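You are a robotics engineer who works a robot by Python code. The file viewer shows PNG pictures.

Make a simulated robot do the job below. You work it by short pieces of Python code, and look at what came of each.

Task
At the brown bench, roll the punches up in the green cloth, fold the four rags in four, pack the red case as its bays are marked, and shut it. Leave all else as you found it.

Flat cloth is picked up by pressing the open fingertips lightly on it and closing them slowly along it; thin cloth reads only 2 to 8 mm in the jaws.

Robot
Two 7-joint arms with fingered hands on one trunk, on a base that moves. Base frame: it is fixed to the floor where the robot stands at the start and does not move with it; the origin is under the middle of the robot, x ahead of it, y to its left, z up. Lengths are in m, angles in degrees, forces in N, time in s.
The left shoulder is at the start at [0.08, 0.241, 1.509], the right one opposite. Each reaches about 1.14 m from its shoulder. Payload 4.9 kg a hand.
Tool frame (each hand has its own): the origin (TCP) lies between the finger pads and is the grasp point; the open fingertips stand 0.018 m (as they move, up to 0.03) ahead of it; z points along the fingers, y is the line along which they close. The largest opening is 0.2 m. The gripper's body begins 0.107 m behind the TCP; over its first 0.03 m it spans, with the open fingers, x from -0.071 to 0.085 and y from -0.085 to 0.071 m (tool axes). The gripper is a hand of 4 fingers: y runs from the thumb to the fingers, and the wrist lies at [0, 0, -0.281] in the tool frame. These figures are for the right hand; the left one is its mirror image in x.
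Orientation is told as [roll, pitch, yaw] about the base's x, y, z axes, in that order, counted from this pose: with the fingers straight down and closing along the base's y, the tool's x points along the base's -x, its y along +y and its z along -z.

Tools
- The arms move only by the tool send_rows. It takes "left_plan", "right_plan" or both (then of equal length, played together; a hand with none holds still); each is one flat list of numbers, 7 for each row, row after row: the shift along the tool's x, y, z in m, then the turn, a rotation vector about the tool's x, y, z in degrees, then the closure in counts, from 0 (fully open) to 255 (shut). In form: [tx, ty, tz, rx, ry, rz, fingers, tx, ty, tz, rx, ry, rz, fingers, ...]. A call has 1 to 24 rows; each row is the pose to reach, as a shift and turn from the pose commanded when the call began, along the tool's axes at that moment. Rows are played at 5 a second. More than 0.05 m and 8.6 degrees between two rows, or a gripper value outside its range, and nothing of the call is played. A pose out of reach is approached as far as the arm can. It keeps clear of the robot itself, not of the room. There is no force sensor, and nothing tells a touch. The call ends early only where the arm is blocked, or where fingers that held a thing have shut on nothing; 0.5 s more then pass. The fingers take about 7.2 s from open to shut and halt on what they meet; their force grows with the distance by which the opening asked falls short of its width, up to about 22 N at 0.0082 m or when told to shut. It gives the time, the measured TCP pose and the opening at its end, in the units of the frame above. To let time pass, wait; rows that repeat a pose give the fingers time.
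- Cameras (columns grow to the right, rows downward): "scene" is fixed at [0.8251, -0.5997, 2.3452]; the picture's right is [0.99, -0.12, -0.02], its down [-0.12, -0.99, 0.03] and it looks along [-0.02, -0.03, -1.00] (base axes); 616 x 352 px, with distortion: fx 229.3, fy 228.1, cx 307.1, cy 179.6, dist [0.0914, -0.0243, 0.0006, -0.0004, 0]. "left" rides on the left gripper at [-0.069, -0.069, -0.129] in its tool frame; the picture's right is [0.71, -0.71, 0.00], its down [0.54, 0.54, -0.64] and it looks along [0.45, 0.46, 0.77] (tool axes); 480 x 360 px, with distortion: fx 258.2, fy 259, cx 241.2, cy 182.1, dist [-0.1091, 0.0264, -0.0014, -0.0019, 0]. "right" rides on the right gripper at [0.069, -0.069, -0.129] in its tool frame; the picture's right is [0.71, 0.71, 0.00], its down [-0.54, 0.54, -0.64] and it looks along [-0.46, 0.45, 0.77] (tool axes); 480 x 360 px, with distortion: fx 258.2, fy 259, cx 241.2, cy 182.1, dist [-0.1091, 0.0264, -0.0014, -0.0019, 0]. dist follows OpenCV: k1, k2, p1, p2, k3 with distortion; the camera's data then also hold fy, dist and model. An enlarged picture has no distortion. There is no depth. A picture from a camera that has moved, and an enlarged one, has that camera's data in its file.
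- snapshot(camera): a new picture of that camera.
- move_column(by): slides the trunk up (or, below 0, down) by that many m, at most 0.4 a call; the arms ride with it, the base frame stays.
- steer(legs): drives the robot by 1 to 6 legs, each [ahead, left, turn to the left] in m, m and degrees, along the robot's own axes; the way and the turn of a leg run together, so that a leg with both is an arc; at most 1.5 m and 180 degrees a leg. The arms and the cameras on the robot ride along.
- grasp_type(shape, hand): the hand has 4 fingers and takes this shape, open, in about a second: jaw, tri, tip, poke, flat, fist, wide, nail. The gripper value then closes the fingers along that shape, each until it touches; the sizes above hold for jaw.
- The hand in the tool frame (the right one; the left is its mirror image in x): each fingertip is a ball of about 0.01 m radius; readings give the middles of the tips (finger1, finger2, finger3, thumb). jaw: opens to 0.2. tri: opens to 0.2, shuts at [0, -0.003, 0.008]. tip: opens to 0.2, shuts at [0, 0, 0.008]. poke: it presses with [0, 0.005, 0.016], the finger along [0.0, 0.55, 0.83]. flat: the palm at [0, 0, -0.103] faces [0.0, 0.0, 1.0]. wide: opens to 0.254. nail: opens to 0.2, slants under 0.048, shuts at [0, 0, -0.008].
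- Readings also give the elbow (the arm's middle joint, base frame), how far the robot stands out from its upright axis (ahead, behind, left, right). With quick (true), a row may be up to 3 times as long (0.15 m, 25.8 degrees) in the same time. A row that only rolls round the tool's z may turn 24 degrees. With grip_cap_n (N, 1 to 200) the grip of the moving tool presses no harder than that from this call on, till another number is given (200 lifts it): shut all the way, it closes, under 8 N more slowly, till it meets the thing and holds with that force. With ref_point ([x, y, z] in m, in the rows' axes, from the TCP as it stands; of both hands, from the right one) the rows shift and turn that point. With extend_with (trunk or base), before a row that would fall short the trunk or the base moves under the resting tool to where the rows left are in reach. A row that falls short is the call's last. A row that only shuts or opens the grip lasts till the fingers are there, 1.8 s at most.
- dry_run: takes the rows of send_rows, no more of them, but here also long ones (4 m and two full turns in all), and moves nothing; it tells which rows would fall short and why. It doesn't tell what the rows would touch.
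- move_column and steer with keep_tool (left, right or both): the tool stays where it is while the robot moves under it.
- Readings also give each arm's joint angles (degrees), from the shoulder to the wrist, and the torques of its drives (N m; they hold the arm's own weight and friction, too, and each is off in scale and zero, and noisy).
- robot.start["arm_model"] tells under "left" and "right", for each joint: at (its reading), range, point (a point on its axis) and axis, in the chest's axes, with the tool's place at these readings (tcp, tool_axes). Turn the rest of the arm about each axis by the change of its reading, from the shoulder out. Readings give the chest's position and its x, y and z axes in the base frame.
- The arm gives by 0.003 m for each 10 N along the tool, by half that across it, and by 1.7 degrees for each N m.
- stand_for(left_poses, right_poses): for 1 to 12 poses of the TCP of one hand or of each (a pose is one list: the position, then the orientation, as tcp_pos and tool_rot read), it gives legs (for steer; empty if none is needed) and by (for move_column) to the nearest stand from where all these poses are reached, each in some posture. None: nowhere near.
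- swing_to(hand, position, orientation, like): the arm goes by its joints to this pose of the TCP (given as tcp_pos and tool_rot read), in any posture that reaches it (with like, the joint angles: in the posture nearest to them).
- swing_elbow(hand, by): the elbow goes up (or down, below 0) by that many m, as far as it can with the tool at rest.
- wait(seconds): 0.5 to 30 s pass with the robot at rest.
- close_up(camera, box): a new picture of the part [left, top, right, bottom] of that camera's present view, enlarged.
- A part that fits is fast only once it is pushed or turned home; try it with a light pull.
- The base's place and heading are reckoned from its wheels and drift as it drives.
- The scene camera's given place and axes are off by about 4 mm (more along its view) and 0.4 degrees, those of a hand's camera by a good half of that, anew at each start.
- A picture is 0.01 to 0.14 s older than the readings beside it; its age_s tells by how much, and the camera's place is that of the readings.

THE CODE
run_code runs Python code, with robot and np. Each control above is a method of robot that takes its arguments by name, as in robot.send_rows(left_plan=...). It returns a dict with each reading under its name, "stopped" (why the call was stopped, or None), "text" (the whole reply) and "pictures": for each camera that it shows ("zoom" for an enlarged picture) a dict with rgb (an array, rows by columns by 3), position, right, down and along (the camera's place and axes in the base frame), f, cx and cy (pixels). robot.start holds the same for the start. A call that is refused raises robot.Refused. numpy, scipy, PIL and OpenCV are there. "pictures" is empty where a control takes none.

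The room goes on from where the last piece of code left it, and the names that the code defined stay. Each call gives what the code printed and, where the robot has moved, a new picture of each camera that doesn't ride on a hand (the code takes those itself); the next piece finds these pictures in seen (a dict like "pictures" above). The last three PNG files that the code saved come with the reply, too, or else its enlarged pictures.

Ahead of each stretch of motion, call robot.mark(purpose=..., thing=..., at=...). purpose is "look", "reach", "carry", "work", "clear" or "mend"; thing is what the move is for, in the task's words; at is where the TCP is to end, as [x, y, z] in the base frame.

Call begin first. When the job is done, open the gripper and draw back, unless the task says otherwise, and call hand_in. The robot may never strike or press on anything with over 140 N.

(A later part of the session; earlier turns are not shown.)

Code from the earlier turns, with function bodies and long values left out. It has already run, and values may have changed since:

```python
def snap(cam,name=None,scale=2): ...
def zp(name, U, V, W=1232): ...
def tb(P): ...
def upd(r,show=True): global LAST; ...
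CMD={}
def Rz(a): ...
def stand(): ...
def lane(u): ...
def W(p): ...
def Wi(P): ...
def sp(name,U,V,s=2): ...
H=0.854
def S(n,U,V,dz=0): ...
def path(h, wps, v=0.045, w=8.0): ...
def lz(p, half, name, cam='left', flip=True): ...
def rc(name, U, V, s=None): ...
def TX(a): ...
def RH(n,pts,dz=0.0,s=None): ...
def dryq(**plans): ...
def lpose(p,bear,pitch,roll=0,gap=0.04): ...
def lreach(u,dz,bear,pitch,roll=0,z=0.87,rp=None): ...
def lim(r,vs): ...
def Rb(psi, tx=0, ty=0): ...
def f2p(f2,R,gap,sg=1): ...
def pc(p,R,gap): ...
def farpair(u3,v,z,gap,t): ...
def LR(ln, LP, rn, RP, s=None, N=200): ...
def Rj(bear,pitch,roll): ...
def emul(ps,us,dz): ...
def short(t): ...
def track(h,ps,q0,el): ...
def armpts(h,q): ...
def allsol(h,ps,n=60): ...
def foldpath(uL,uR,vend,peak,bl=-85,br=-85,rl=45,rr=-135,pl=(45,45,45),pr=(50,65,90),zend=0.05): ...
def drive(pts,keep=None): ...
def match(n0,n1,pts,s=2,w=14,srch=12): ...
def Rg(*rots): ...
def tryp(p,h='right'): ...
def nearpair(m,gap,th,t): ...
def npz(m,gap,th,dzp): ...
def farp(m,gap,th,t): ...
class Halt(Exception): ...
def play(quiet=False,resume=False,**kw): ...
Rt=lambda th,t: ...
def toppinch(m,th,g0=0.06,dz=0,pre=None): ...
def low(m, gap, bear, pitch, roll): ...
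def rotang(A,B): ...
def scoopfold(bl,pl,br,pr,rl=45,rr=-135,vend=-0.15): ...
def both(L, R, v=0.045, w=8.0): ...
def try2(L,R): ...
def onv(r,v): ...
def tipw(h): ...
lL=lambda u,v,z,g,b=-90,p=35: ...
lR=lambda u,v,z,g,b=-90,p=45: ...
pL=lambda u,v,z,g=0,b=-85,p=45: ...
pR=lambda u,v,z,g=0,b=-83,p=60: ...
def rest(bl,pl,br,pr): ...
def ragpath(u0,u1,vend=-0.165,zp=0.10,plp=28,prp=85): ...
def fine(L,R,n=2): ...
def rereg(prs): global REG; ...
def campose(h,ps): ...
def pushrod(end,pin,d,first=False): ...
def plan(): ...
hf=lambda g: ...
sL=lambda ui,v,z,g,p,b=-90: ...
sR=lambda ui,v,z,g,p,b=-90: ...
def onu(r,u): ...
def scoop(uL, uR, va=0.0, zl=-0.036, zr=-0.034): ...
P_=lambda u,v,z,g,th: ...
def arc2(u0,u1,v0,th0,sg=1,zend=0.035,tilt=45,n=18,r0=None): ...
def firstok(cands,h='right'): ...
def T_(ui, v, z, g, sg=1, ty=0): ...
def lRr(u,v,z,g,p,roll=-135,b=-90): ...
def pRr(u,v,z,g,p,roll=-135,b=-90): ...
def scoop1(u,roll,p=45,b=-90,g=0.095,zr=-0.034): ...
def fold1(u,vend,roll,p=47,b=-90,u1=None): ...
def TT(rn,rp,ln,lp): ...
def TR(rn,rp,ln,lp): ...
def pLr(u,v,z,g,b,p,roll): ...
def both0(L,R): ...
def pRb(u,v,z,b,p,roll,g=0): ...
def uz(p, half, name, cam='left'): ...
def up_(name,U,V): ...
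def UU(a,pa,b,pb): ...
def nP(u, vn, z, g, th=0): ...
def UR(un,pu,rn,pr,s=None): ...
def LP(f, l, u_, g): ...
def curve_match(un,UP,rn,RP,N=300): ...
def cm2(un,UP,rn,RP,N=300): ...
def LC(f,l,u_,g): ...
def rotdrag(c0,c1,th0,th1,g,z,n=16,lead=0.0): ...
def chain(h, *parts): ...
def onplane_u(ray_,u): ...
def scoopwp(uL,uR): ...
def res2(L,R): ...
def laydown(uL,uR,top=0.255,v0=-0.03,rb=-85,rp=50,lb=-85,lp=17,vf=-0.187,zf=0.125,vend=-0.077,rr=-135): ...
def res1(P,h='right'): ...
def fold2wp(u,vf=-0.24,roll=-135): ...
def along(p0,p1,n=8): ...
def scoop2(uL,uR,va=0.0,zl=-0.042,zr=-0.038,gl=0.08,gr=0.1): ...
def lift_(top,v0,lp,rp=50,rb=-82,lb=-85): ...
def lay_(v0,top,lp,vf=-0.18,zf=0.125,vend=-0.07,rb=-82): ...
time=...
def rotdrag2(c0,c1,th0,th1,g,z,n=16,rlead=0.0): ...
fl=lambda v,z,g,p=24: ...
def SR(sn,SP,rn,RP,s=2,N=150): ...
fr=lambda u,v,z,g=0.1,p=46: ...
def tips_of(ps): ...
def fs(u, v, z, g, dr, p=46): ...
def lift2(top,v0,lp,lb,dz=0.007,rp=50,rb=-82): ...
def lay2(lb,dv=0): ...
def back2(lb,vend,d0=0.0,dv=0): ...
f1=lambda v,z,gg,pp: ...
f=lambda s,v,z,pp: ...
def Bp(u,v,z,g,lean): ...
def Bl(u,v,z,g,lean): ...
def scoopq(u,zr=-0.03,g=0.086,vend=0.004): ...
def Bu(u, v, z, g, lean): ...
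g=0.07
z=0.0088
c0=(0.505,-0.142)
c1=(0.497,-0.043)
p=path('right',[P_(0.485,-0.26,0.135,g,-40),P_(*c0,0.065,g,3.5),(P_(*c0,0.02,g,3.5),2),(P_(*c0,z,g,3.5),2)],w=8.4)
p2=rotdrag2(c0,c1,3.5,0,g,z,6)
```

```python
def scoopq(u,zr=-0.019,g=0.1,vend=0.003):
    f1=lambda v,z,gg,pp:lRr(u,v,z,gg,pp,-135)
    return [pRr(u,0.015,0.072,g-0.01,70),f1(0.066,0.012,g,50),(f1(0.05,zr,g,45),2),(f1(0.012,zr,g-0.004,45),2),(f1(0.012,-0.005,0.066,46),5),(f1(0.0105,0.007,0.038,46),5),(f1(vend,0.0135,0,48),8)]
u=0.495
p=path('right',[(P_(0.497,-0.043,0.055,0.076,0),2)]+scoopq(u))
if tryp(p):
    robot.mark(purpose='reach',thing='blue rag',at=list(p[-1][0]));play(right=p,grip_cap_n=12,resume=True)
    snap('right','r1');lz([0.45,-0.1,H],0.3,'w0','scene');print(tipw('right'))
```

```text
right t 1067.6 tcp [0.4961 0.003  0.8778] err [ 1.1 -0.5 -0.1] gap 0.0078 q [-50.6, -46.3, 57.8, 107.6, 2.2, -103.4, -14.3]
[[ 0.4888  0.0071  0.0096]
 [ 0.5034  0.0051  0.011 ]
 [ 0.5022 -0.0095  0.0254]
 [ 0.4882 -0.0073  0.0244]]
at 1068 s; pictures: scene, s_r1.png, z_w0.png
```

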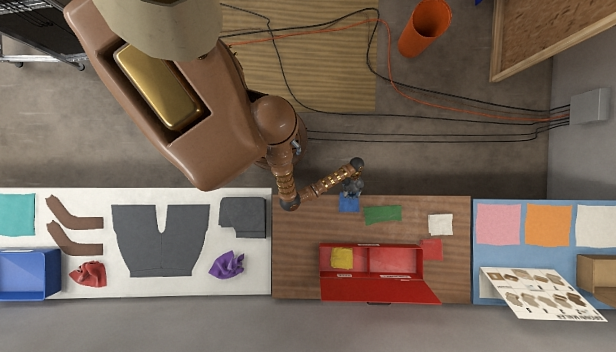

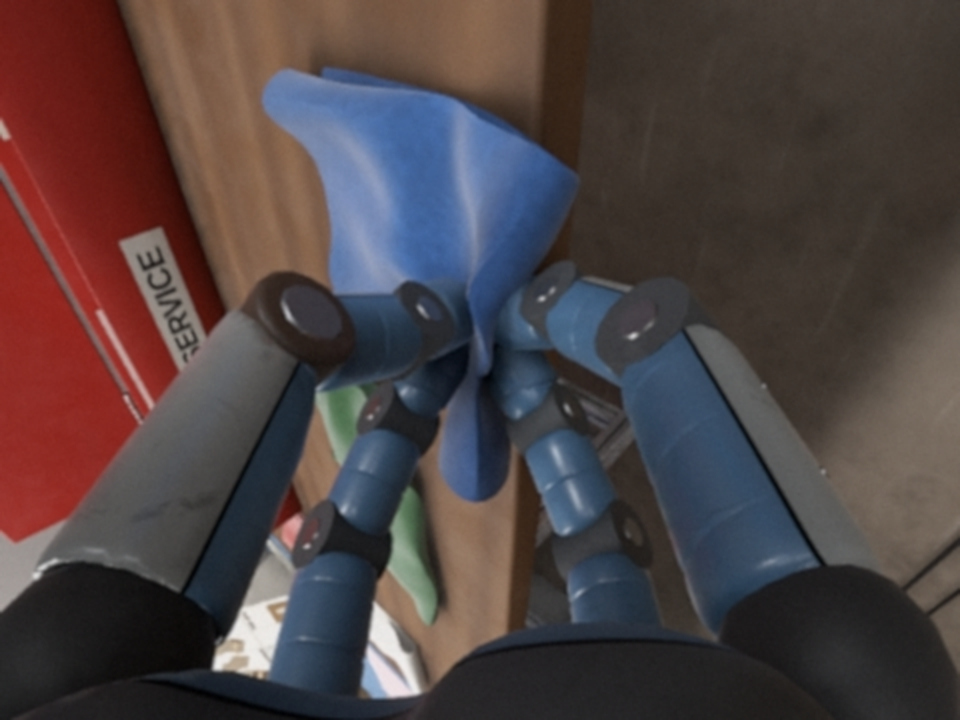

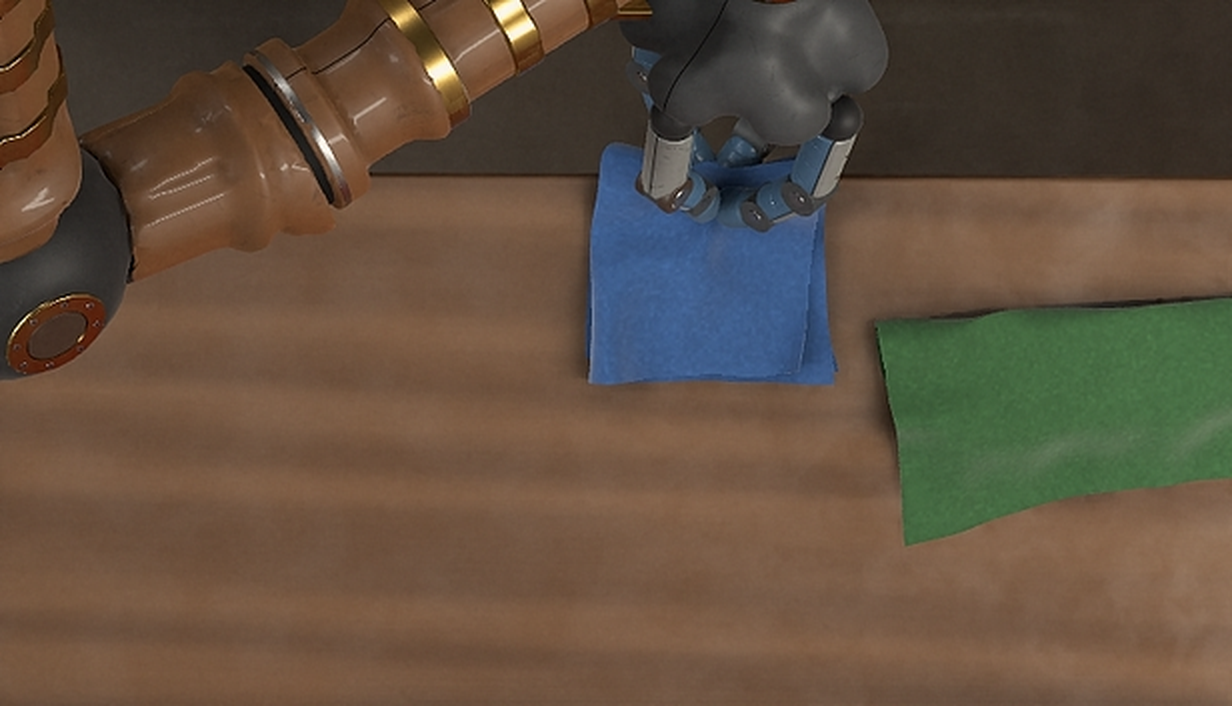

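```python
vb=-0.404
def endB(u0,ln):return [(pRr(0.495,-0.008,0.07,0,58),2),(pRr(0.5,-0.04,0.15,0,72),3),(pRr(0.55,-0.2,0.235,0,92,-135,-135),7),(Bp(u0-0.01,-0.385,0.235,0,ln-8),7),(Bp(u0,vb,0.19,0,ln),3)]
for u0,ln in((0.64,28),(0.635,32),(0.625,32)):
    p=path('right',endB(u0,ln));pp=path('right',endB(u0,ln)+[Bp(u0,vb,0.13,0,ln),Bp(0.56,vb,0.1,0,32),Bp(0.5,vb,0.07,0,32),Bp(0.483,vb,0.04,0,30)])
    if res1(pp[::-2][::-1][-24:])=='OK':print(u0,ln);break
else:raise Exception('no')
robot.mark(purpose='carry',thing='blue rag',at=list(Bp(0.483,vb,0.04,0,30)[0]));play(right=p,resume=True)
time.sleep(1.0);snap('right','r1');lz([0.55,-0.38,H+0.05],0.25,'w0','scene');uz([0.63,-0.4,H+0.13],0.15,'l1')
```

```text
0.64 28
right t 1072.6 tcp [ 0.6347 -0.406   1.051 ] err [-1.7 -1.8 -0.1] gap 0.0078 q [-66.7, -62.0, 131.0, 41.2, 62.7, -73.0, -5.2]
at 1074 s; pictures: scene, s_r1.png, z_w0.png, z_l1.png
```

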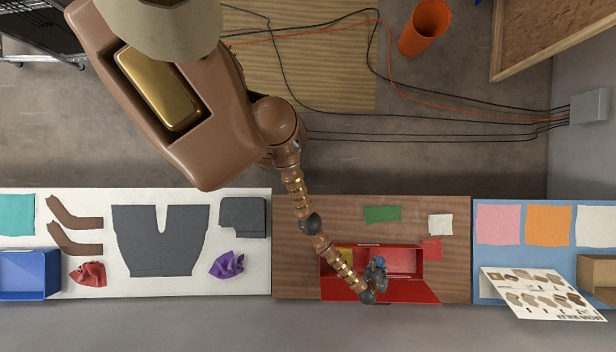

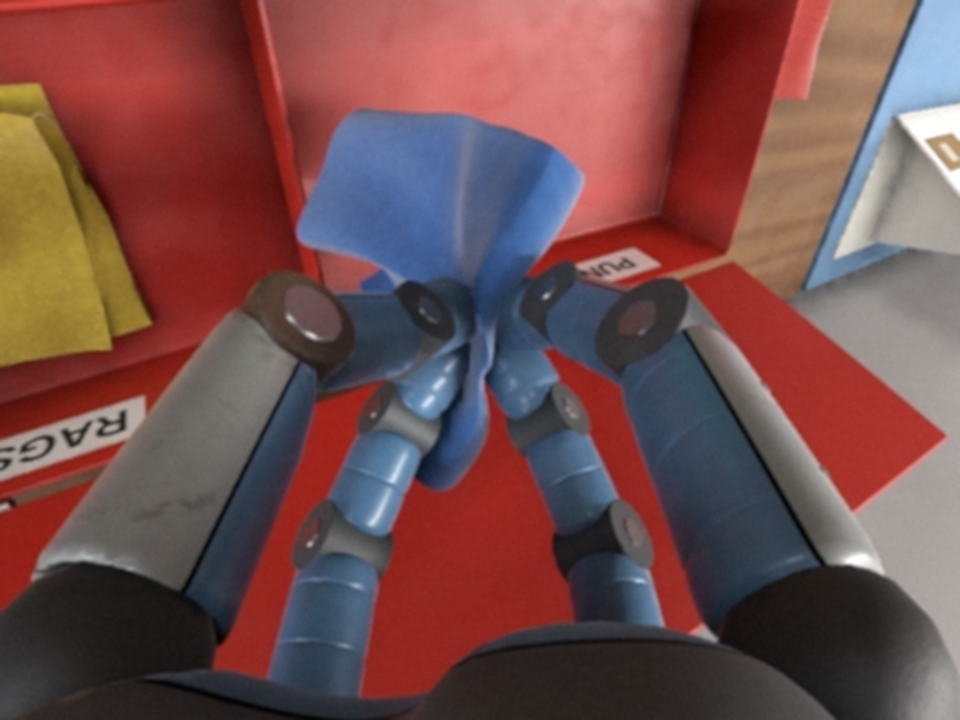

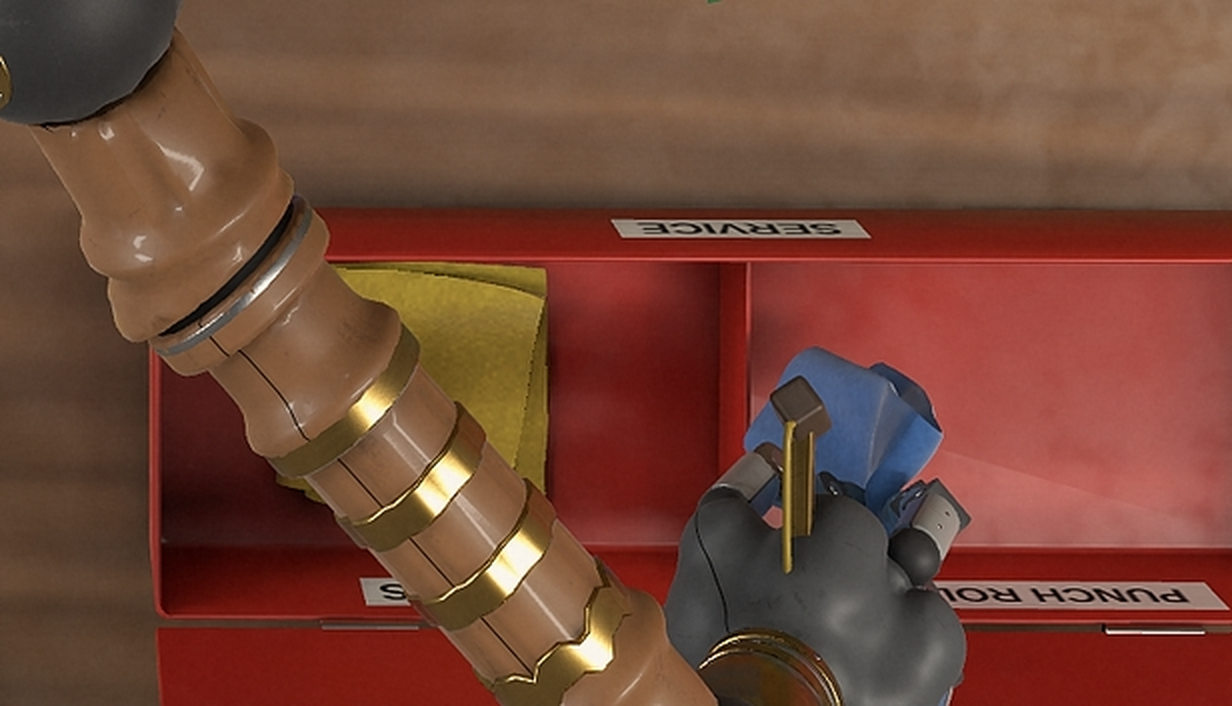

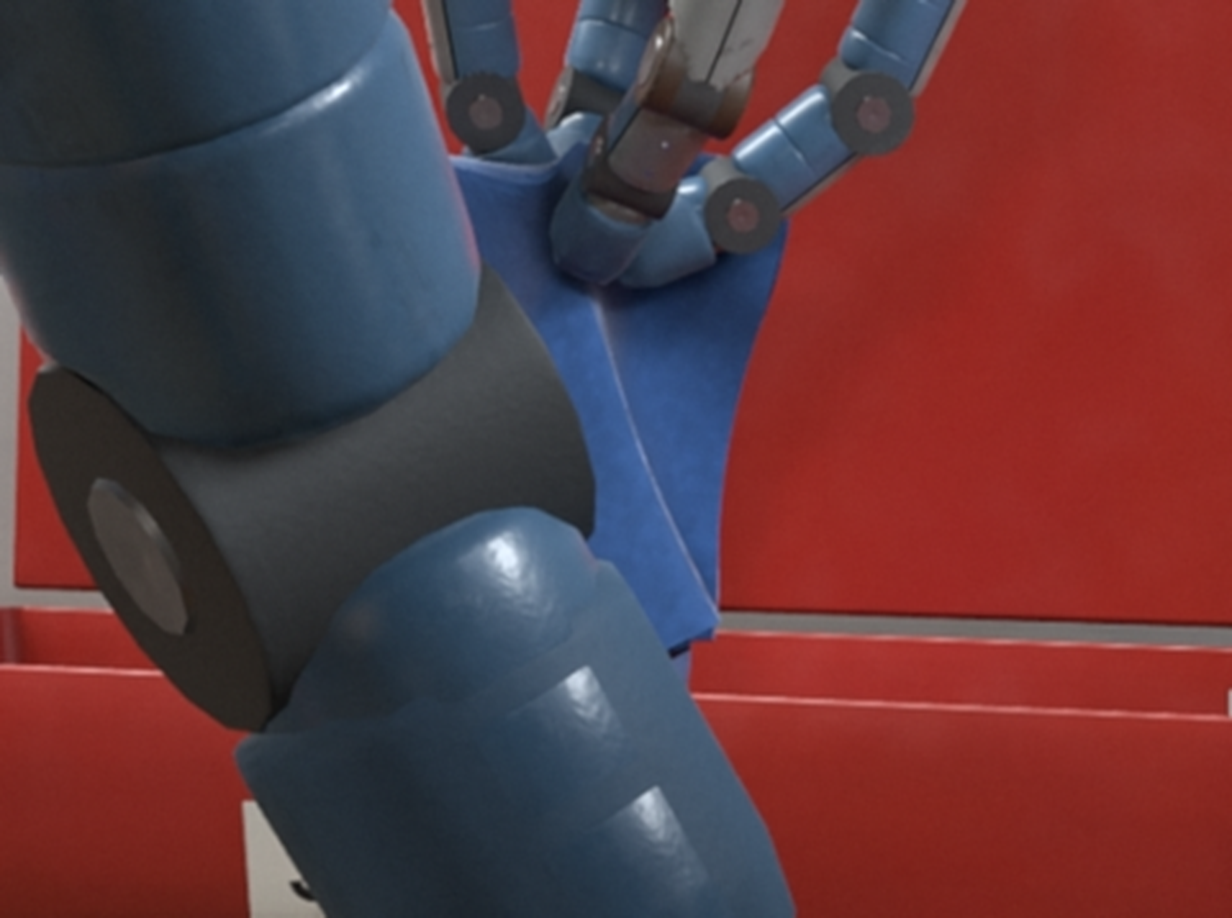

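```python
p=firstok([[(Bp(u0,vb,0.17,0,ln),2),(Bp(u0,vb,0.125,0,ln+2),2),(Bp(0.6,vb,0.112,0,40),3),(Bp(0.55,vb,0.098,0,38),3)] for u0,ln in((0.68,38),(0.672,40),(0.665,40))])
play(right=p,resume=True);snap('right','r1');lz([0.55,-0.38,H+0.05],0.25,'w0','scene')
```

```text
cand 0 10
right t 1076.0 tcp [ 0.5435 -0.4056  0.958 ] err [-1.8 -1.4 -0.3] gap 0.0078 q [-52.1, -53.2, 120.8, 46.8, 77.4, -62.4, -18.0]
at 1076 s; pictures: scene, s_r1.png, z_w0.png
```

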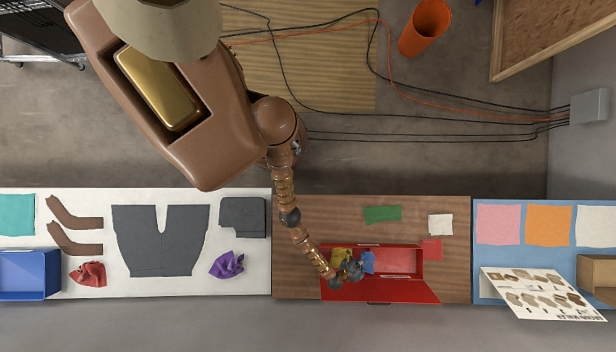

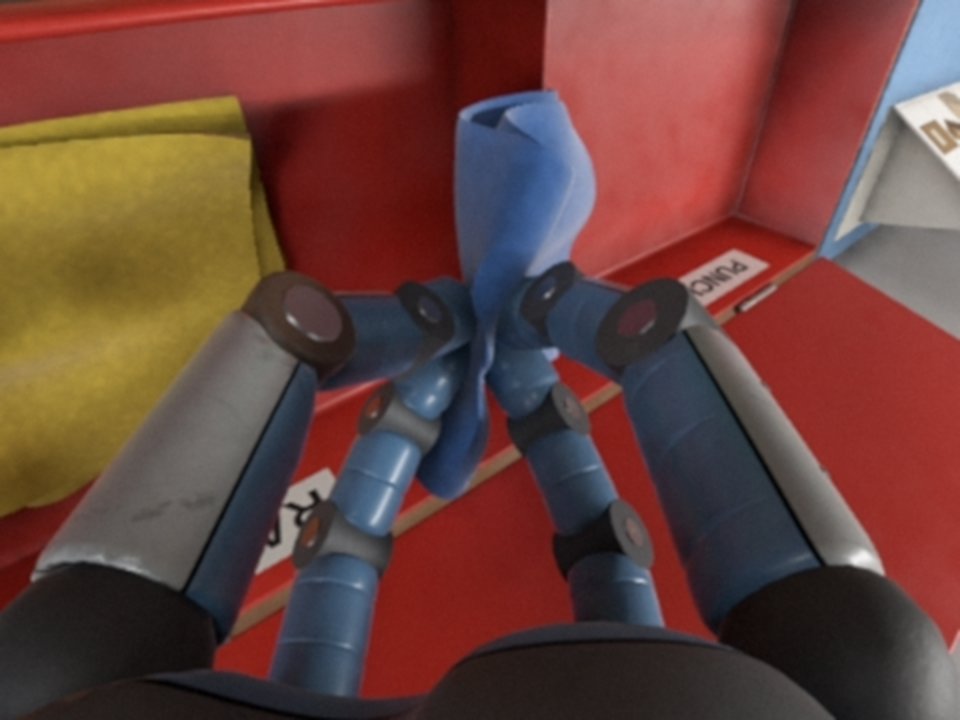

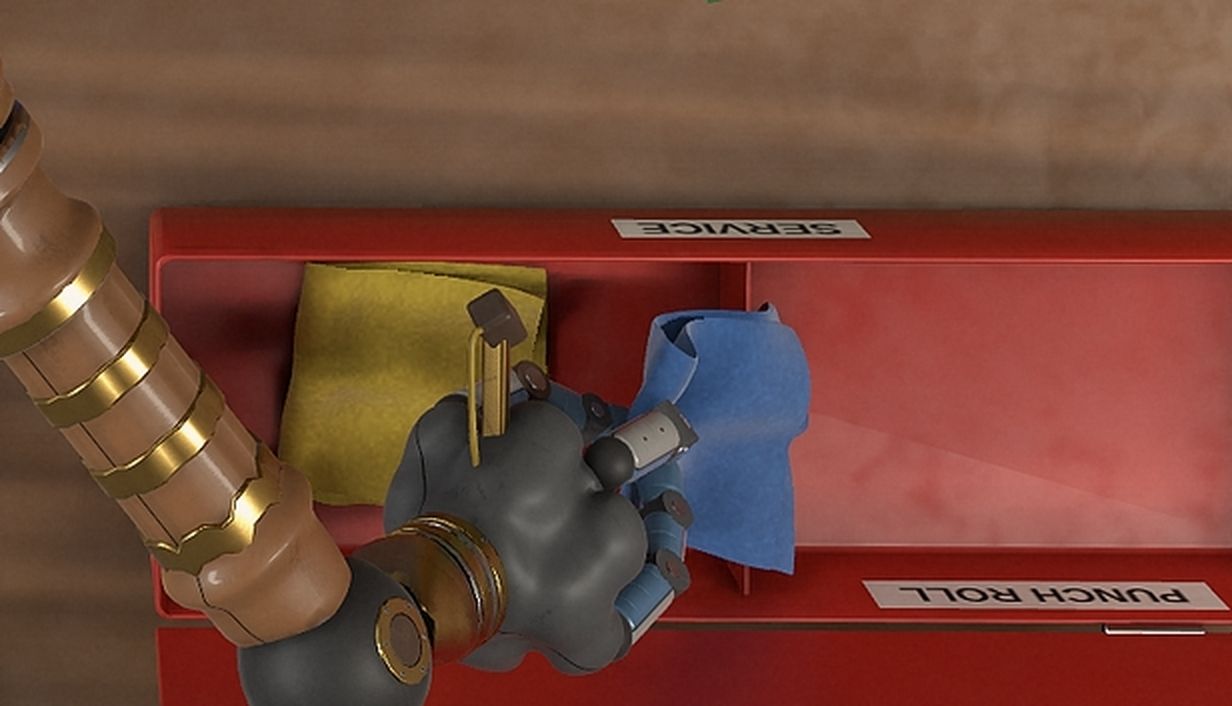

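```python
vb=-0.399
p=path('right',[(Bp(0.515,vb,0.075,0,36),2),(Bp(0.492,vb,0.058,0,33),2),(Bp(0.482,vb,0.044,0,30),2)])
if tryp(p):
    play(right=p,resume=True);snap('right','r1');lz([0.55,-0.38,H+0.05],0.25,'w0','scene')
```

```text
right t 1078.6 tcp [ 0.4777 -0.3993  0.9048] err [-0.3 -0.3 -0.1] gap 0.0078 q [-48.1, -52.1, 115.7, 47.3, 72.5, -64.2, -16.7]
at 1079 s; pictures: scene, s_r1.png, z_w0.png
```

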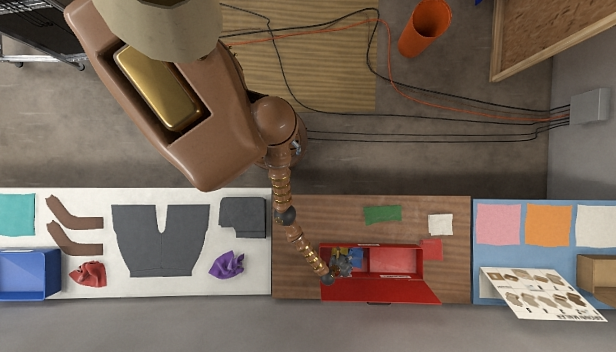

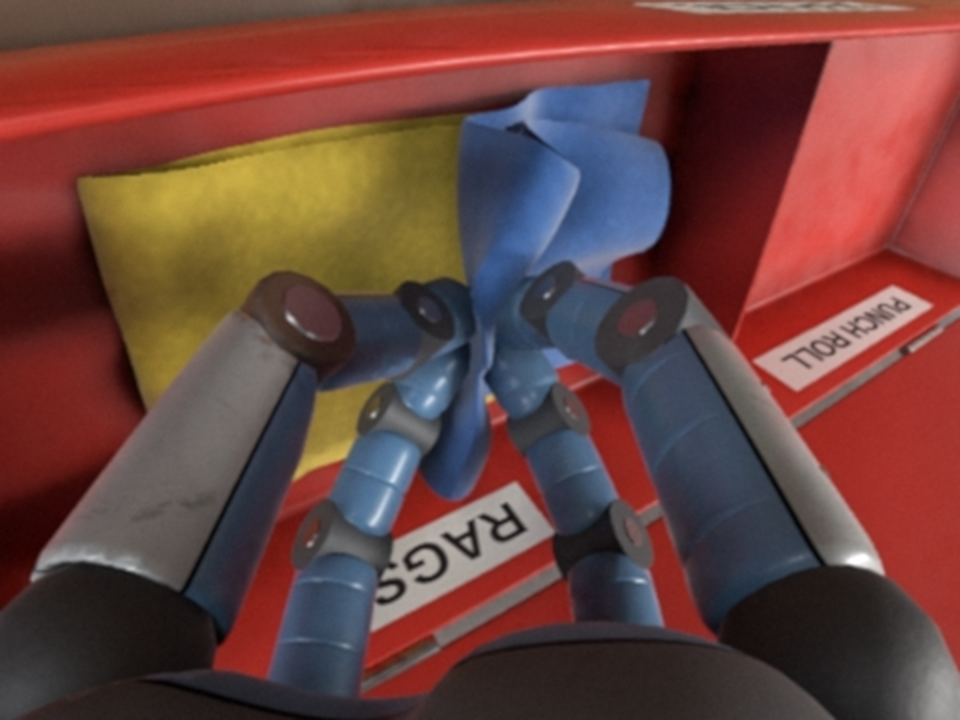

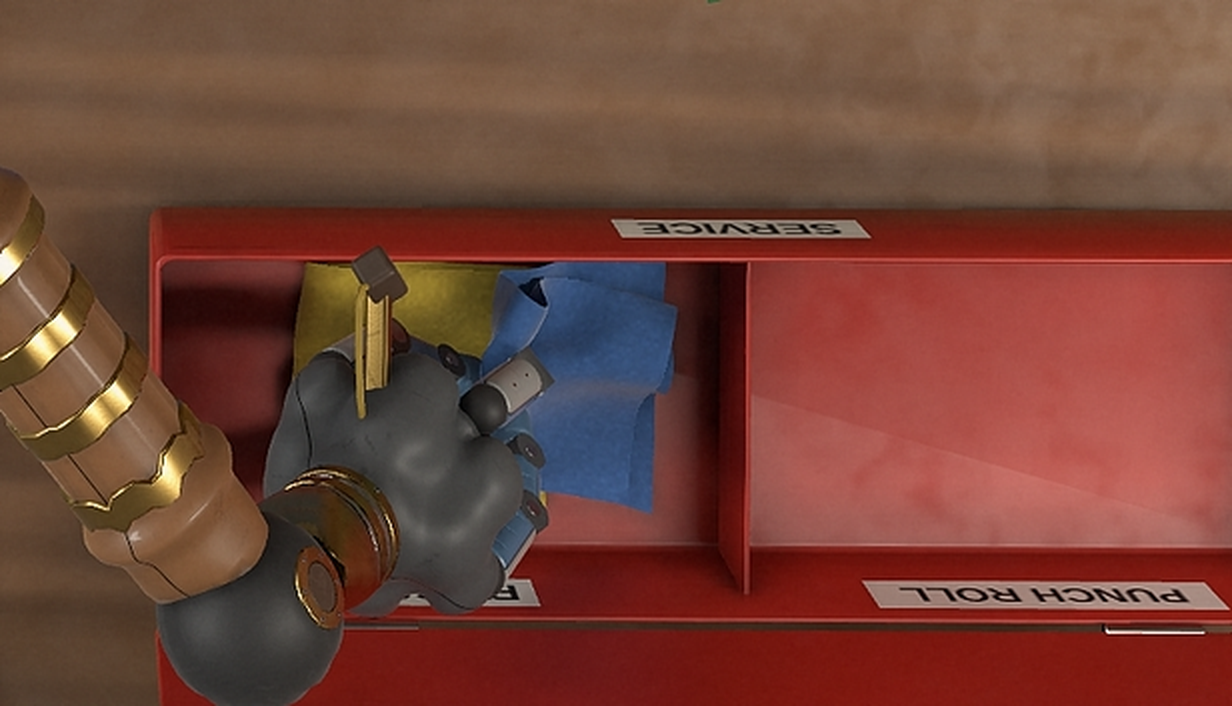

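```python
p=path('right',[(Bl(0.486,vb,0.047,0.034,18),5),(Bl(0.484,vb,0.046,0.062,7),5),(Bl(0.484,vb,0.085,0.066,6),2),(Bl(0.484,vb,0.15,0.07,5),2)])
if tryp(p):
    robot.mark(purpose='clear',thing='blue rag',at=list(p[-1][0]));play(right=p,resume=True);snap('right','r1');lz([0.55,-0.38,H+0.05],0.25,'w0','scene')
```

```text
right t 1082.1 tcp [ 0.4521 -0.3998  1.009 ] err [ 0.  -0.8 -0.2] gap 0.0699 q [-52.0, -61.0, 114.4, 55.5, 56.4, -87.4, 2.1]
at 1082 s; pictures: scene, s_r1.png, z_w0.png
```

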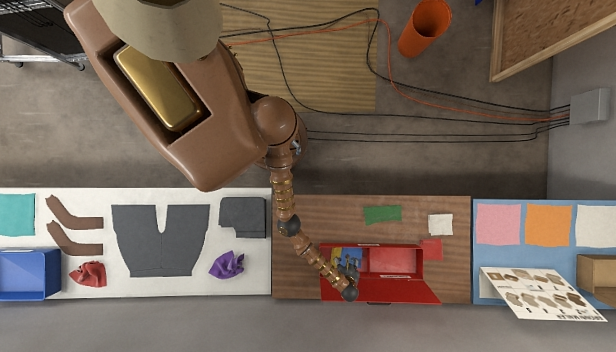

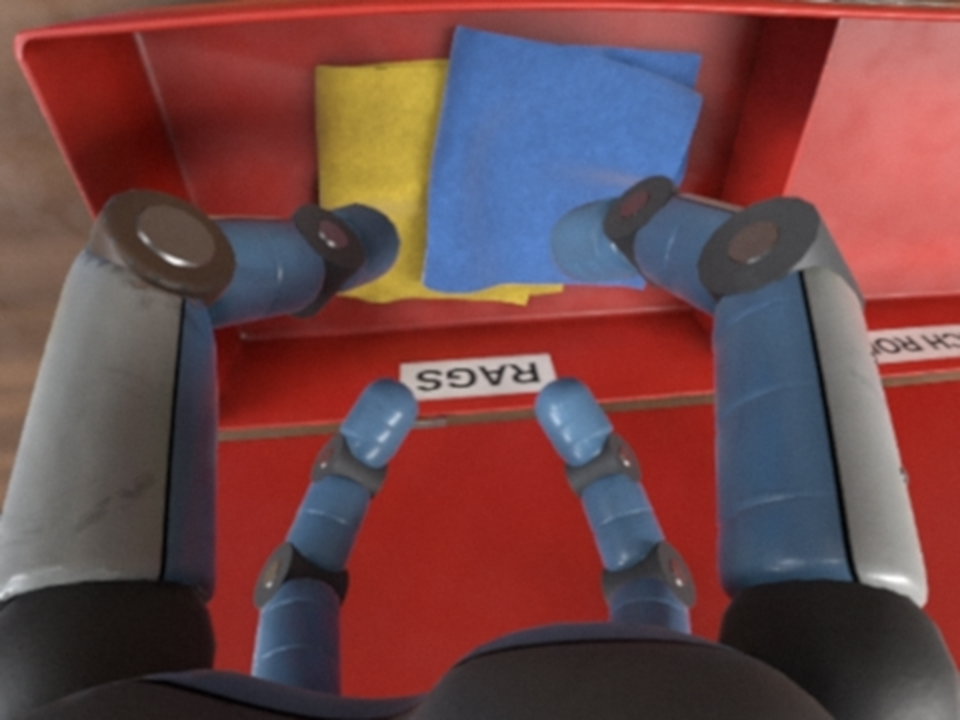

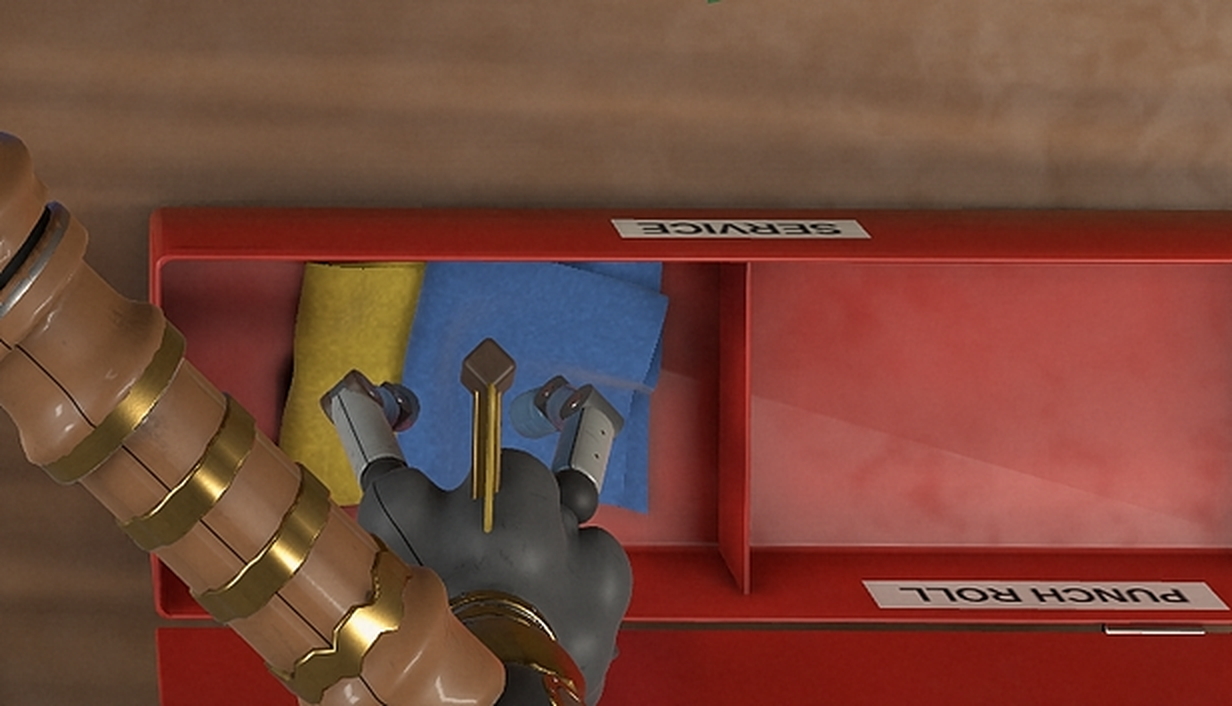

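```python
lz([0.53,-0.39,H+0.015],0.1,'r2','right',False);lz([0.52,-0.4,H+0.02],0.1,'w1','scene')
```

```text
at 1082 s; pictures: z_r2.png, z_w1.png
```

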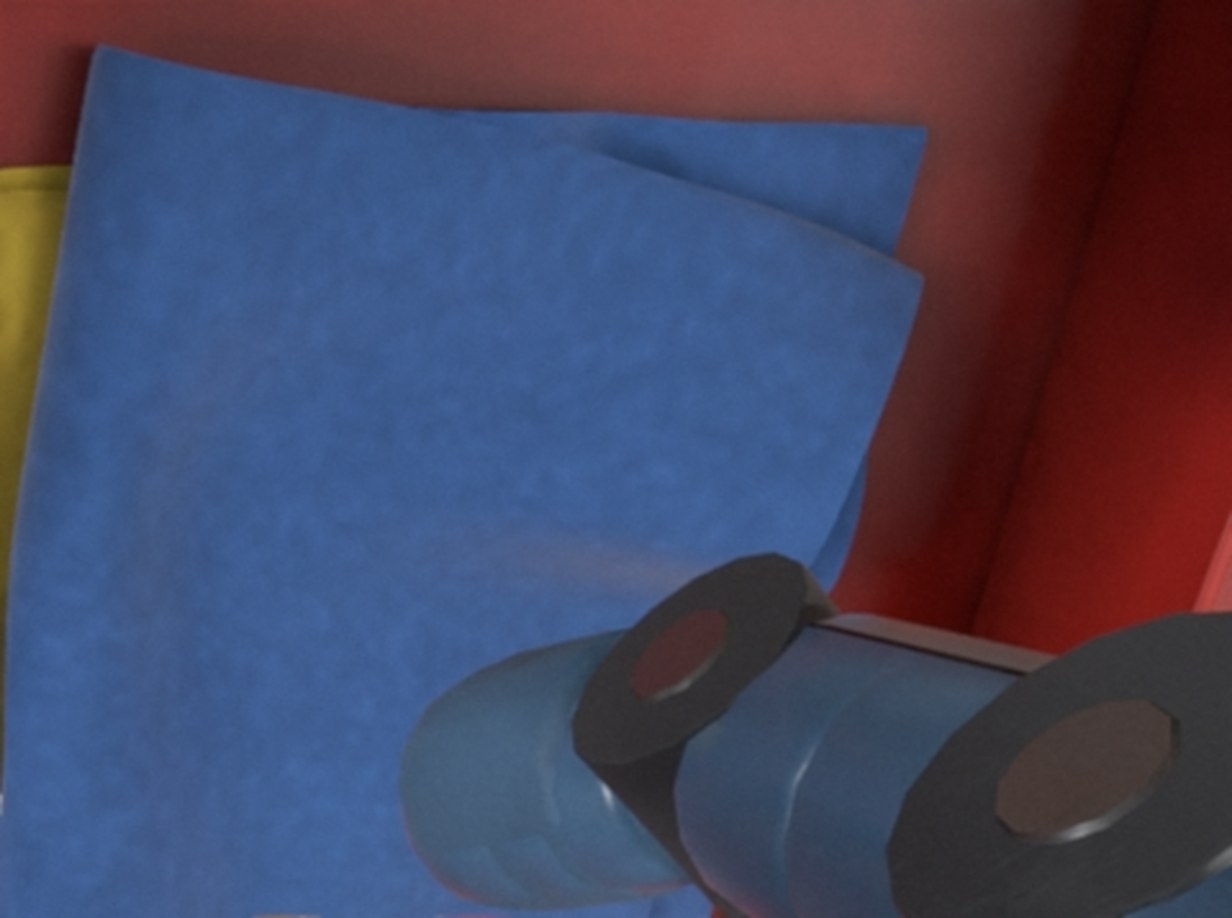

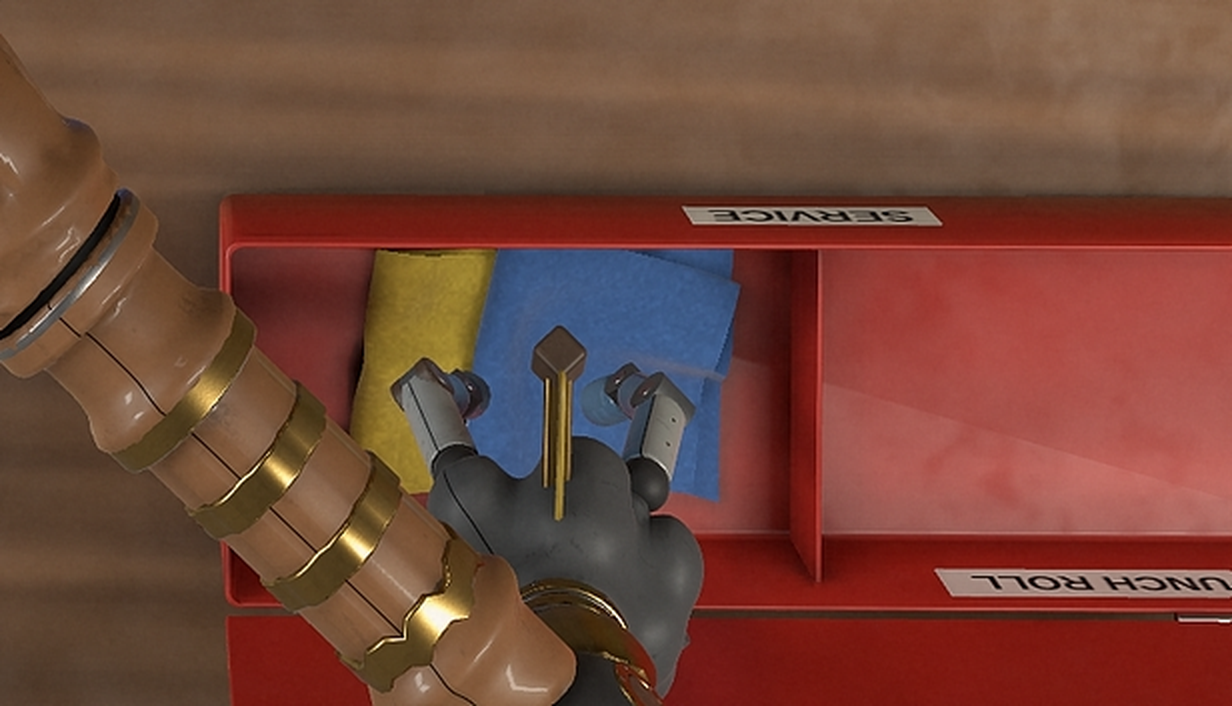

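```python
for us in(0.36,0.42,0.48):
    u=0.95
    A=[P_(1.06,-0.18,0.009,0.075,0),P_(u,-0.043,0.009,0.075,0),pRr(u,0.015,0.07,0.09,70),lRr(u,0.05,-0.025,0.1,45),lRr(u,0.004,0.0135,0,48),pRr(u,-0.04,0.15,0,72),pRr(0.82,-0.2,0.235,0,92,-135,-135),Bp(0.68,-0.4,0.2,0,36),Bp(0.68,-0.4,0.125,0,40),Bp(0.55,-0.4,0.1,0,38),Bp(0.485,-0.4,0.06,0,30),Bl(0.485,-0.4,0.06,0.06,7),Bl(0.485,-0.4,0.15,0.06,7)]
    B=[P_(1.007,-0.345,0.1,0.075,-90),P_(1.007,-0.345,0.009,0.075,-90),P_(u,-0.043,0.009,0.075,0),lRr(u,0.05,-0.025,0.1,45),pRr(u,-0.04,0.15,0,72),pRr(0.7,-0.2,0.235,0,80,-135,-135),Bp(0.3,-0.38,0.24,0,-30),Bp(0.24,-0.4,0.15,0,-38),Bp(0.43,-0.4,0.06,0,-30),Bp(0.45,-0.4,0.06,0.06,-7)]
    print(us,res1(emul(A,us,0)),res1(emul(B,us,0)))
h0=np.array(CMD['right'][0]);s0=stand();rel=Rz(-s0[2])@(tb(h0)-[s0[0],s0[1],0])
for q in np.r_[along(s0,lane(0.15),3),along(lane(0.15),lane(0.42),3)]:print(q,(Rz(q[2])@rel+[q[0],q[1],0]).round(3))
print(along(s0,lane(0.42),6))
```

```text
0.36 OK OK
0.42 OK OK
0.48 OK OK
[-0.084  0.457 36.298  0.069  0.071  0.068] [ 0.471 -0.399  1.009]
[-0.006  0.448 37.504  0.071  0.068  0.066] [ 0.567 -0.396  1.009]
[ 0.072  0.441 38.711  0.072  0.064  0.064] [ 0.662 -0.391  1.009]
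[ 0.15   0.435 39.918  0.074  0.061  0.061] [ 0.758 -0.384  1.009]
[ 0.15   0.435 39.918  0.074  0.061  0.061] [ 0.758 -0.384  1.009]
[ 0.24   0.428 40.799  0.074  0.06   0.062] [ 0.86  -0.382  1.009]
[ 0.33   0.421 41.681  0.074  0.06   0.063] [ 0.962 -0.379  1.009]
[ 0.42   0.416 42.563  0.075  0.061  0.061] [ 1.065 -0.374  1.009]
[[-0.084  0.457 36.298  0.069  0.071  0.068]
 [-0.001  0.446 37.342  0.07   0.068  0.068]
 [ 0.083  0.437 38.386  0.07   0.065  0.069]
 [ 0.167  0.43  39.43   0.07   0.063  0.068]
 [ 0.251  0.424 40.474  0.071  0.061  0.067]
 [ 0.336  0.419 41.519  0.072  0.061  0.065]
 [ 0.42   0.416 42.563  0.075  0.061  0.061]]
at 1082 s; pictures: scene
```

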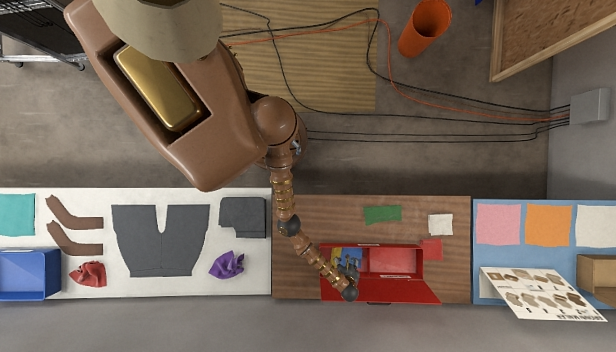

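```python
q=emul([P_(1.06,-0.18,0.15,0.075,0)],0.42,0)[0];print(Wi(q[0]))
p=path('right',[q],w=8.4)
if tryp(p):
    robot.mark(purpose='reach',thing='white rag',at=list(W([1.06,-0.18,H+0.15])));play(right=p)
    drive([lane(0.42)])
    time.sleep(1);upd(robot.snapshot(camera='right'))
    snap('right','r1');snap('left','l1');lz([0.9,-0.25,H],0.36,'w0','scene')
```

```text
[ 0.4868 -0.2057  1.012 ]
right t 1084.6 tcp [ 0.4871 -0.2055  1.0121] err [0.3 0.1 0.1] gap 0.0744 q [-43.7, -57.0, 97.7, 90.6, 56.4, -96.7, -52.7]
[[0.363, -0.353, 6.265]] 3.5 stand [ 0.4248  0.4167 42.3548] [0.0753 0.0596 0.0616] None
at 1088 s; pictures: scene, s_r1.png, s_l1.png, z_w0.png
```

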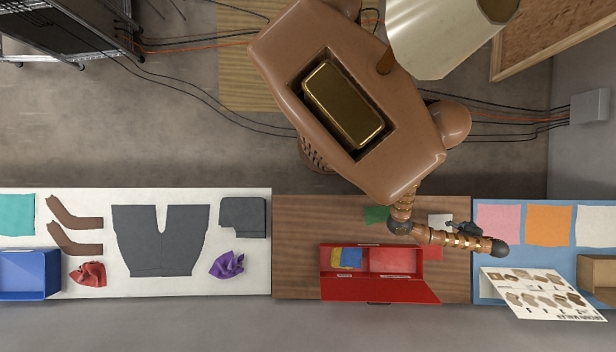

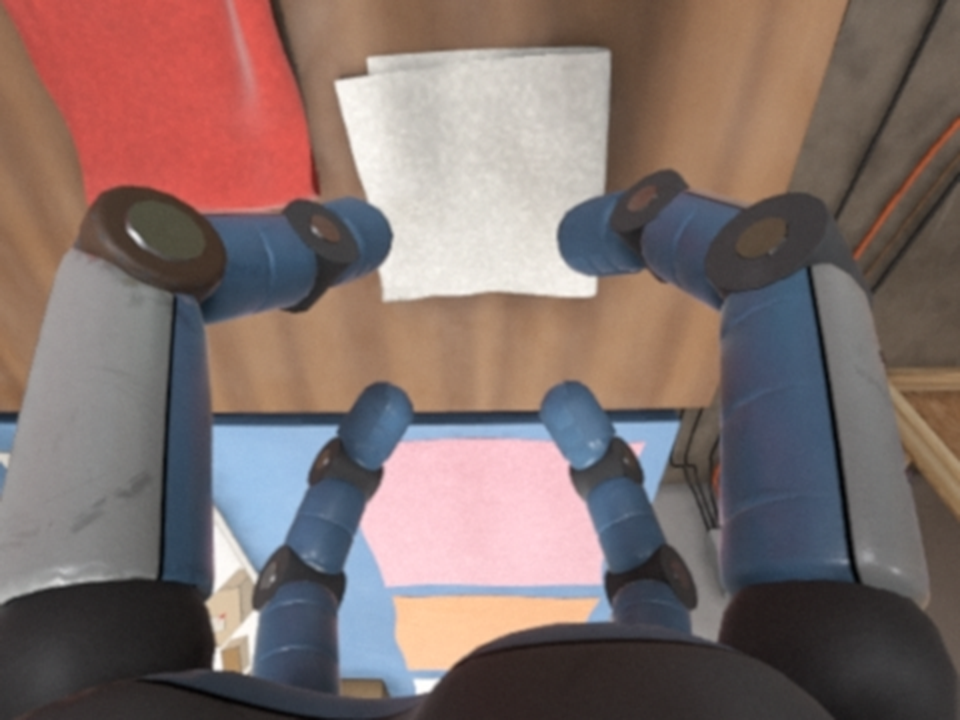

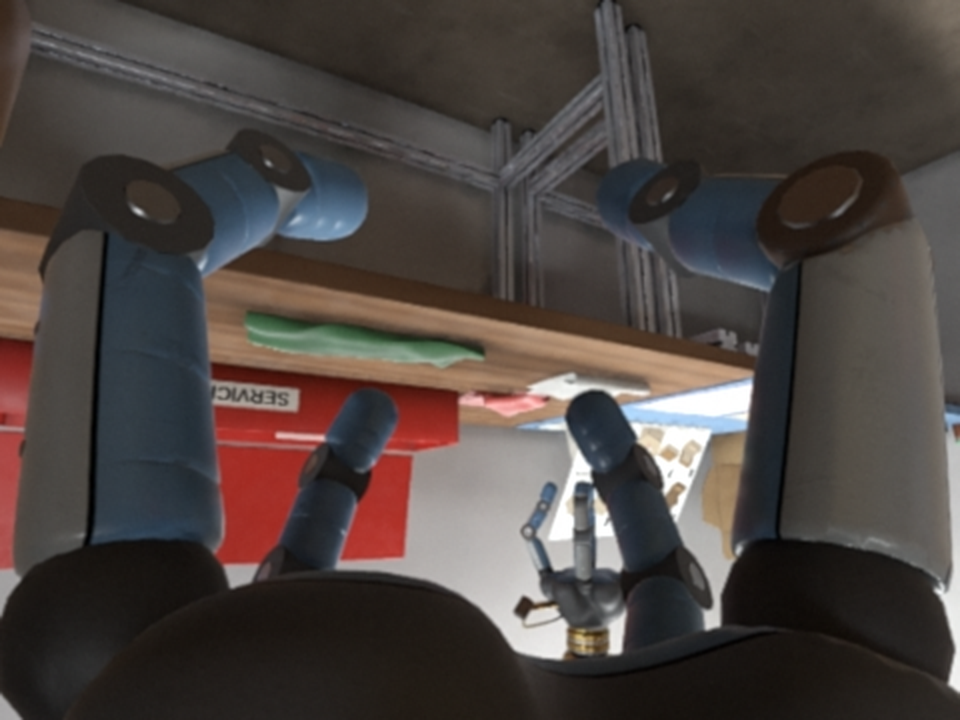

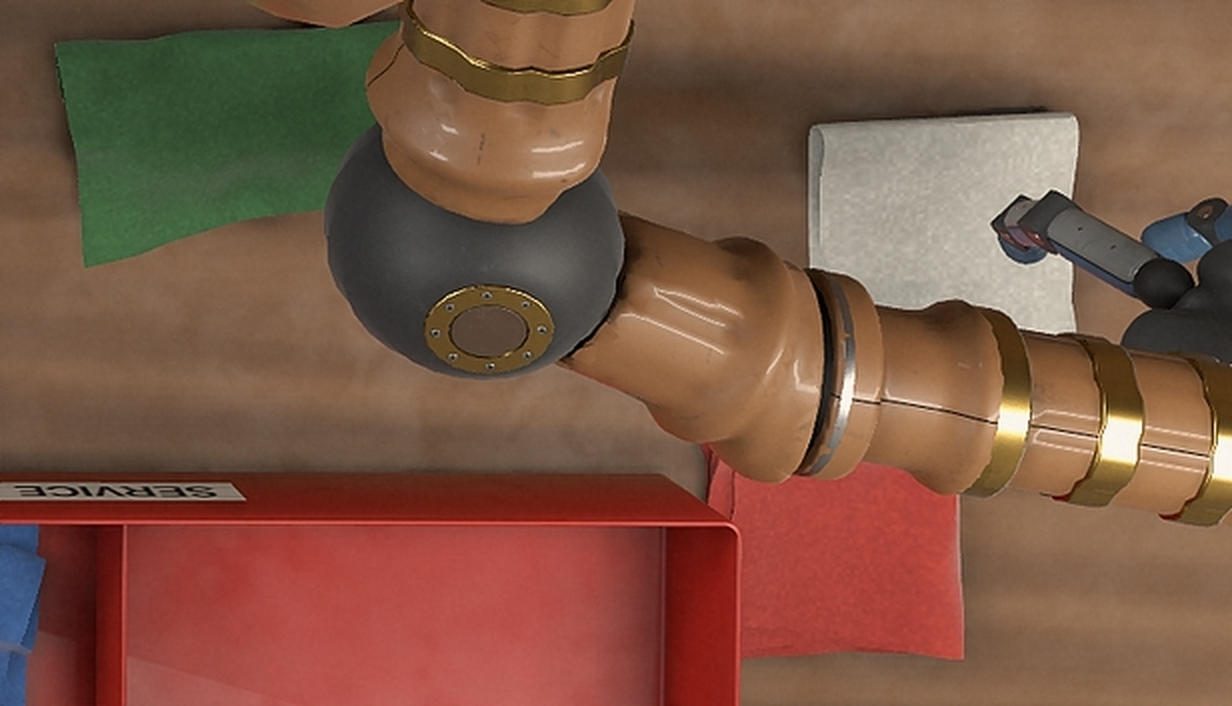

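```python
lz([0.915,-0.4,H+0.12],0.25,'l2','left',False)
print(S('all',1054,694,0.286),S('w0',810,128,0.006),S('w0',1078,116,0.012),S('w0',738,525,0.09),S('w0',57,43,0.008),S('w0',85,267,0.002))
```

```text
[ 0.9151 -0.5277  1.14  ] [ 0.9901 -0.1227  0.86  ] [ 1.1292 -0.1146  0.866 ] [ 0.9154 -0.3115  0.944 ] [ 0.5853 -0.078   0.862 ] [ 0.6029 -0.2011  0.856 ]
at 1088 s; pictures: z_l2.png
```

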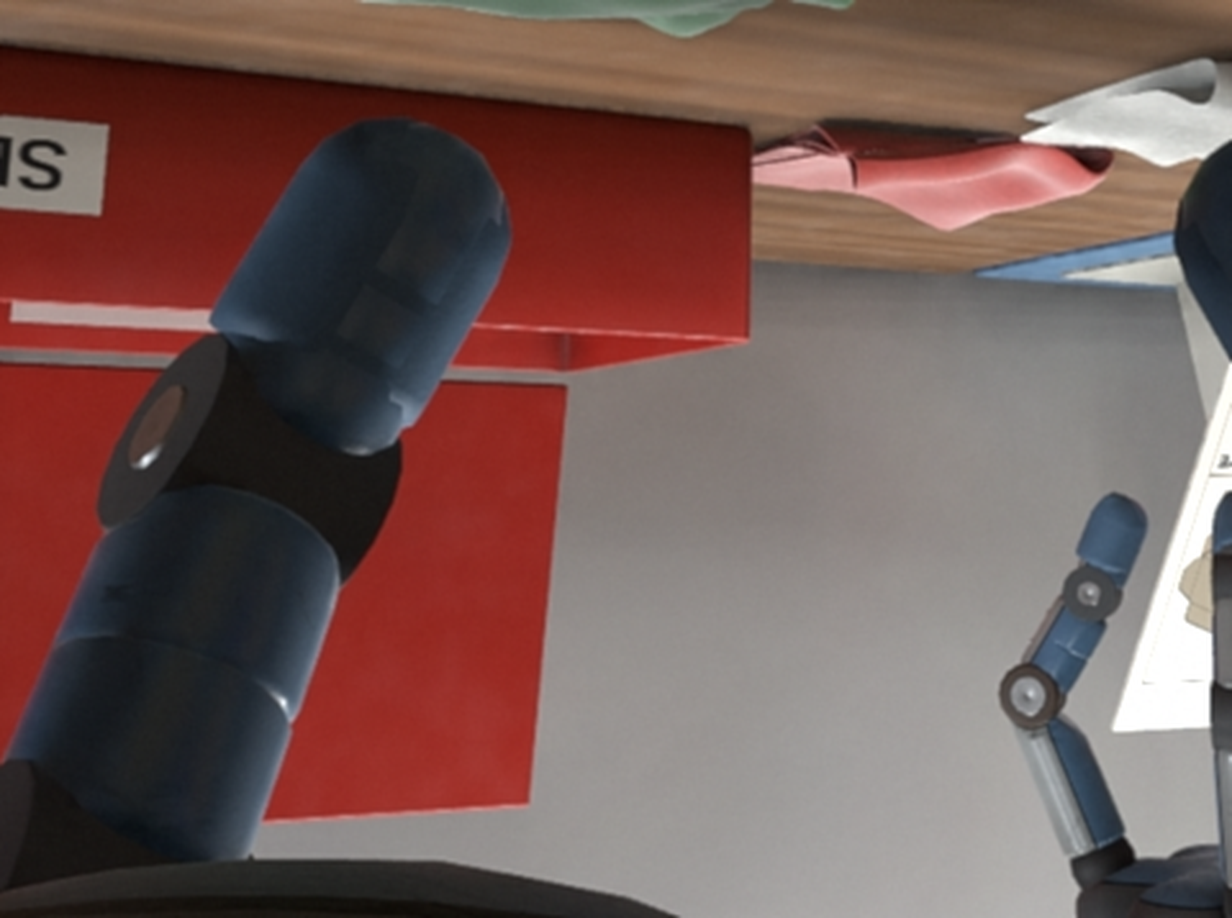

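```python
rereg([(rc('r1',610,50,2),S('w0',810,128,0.008)),(rc('r1',596,296,2),S('w0',1078,116,0.012)),(rc('r1',367,58,2),np.array([0.9977,-0.2412,H+0.001])),(zp('l2',528,803),S('all',1054,694,0.286)),(zp('l2',749,340),S('w0',738,525,0.09)),(sp('l1',246,316,2),S('w0',57,43,0.005))])
RH('r1',[(610,50,0.008),(596,296,0.012),(367,58,0.001),(335,80,0.01),(383,301,0.012),(845,20,0),(800,150,0),(700,400,0)],0,2)
print(Wi(CMD['right'][0]))
```

```text
[0.0271 0.0016 0.1311] [2.6 0.5 1.5 3.9 2.8 1.7]
(610, 50, 0.008) [ 0.992  -0.1227]
(596, 296, 0.012) [ 1.1288 -0.114 ]
(367, 58, 0.001) [ 0.996  -0.2411]
(335, 80, 0.01) [ 1.004  -0.2564]
(383, 301, 0.012) [ 1.1314 -0.2479]
(845, 20, 0) [ 0.9752 -0.0044]
(800, 150, 0) [ 1.0394 -0.0058]
(700, 400, 0) [ 1.2316 -0.0154]
[ 1.0547 -0.1855  1.0116]
at 1088 s; pictures: none, as the robot has not moved
```

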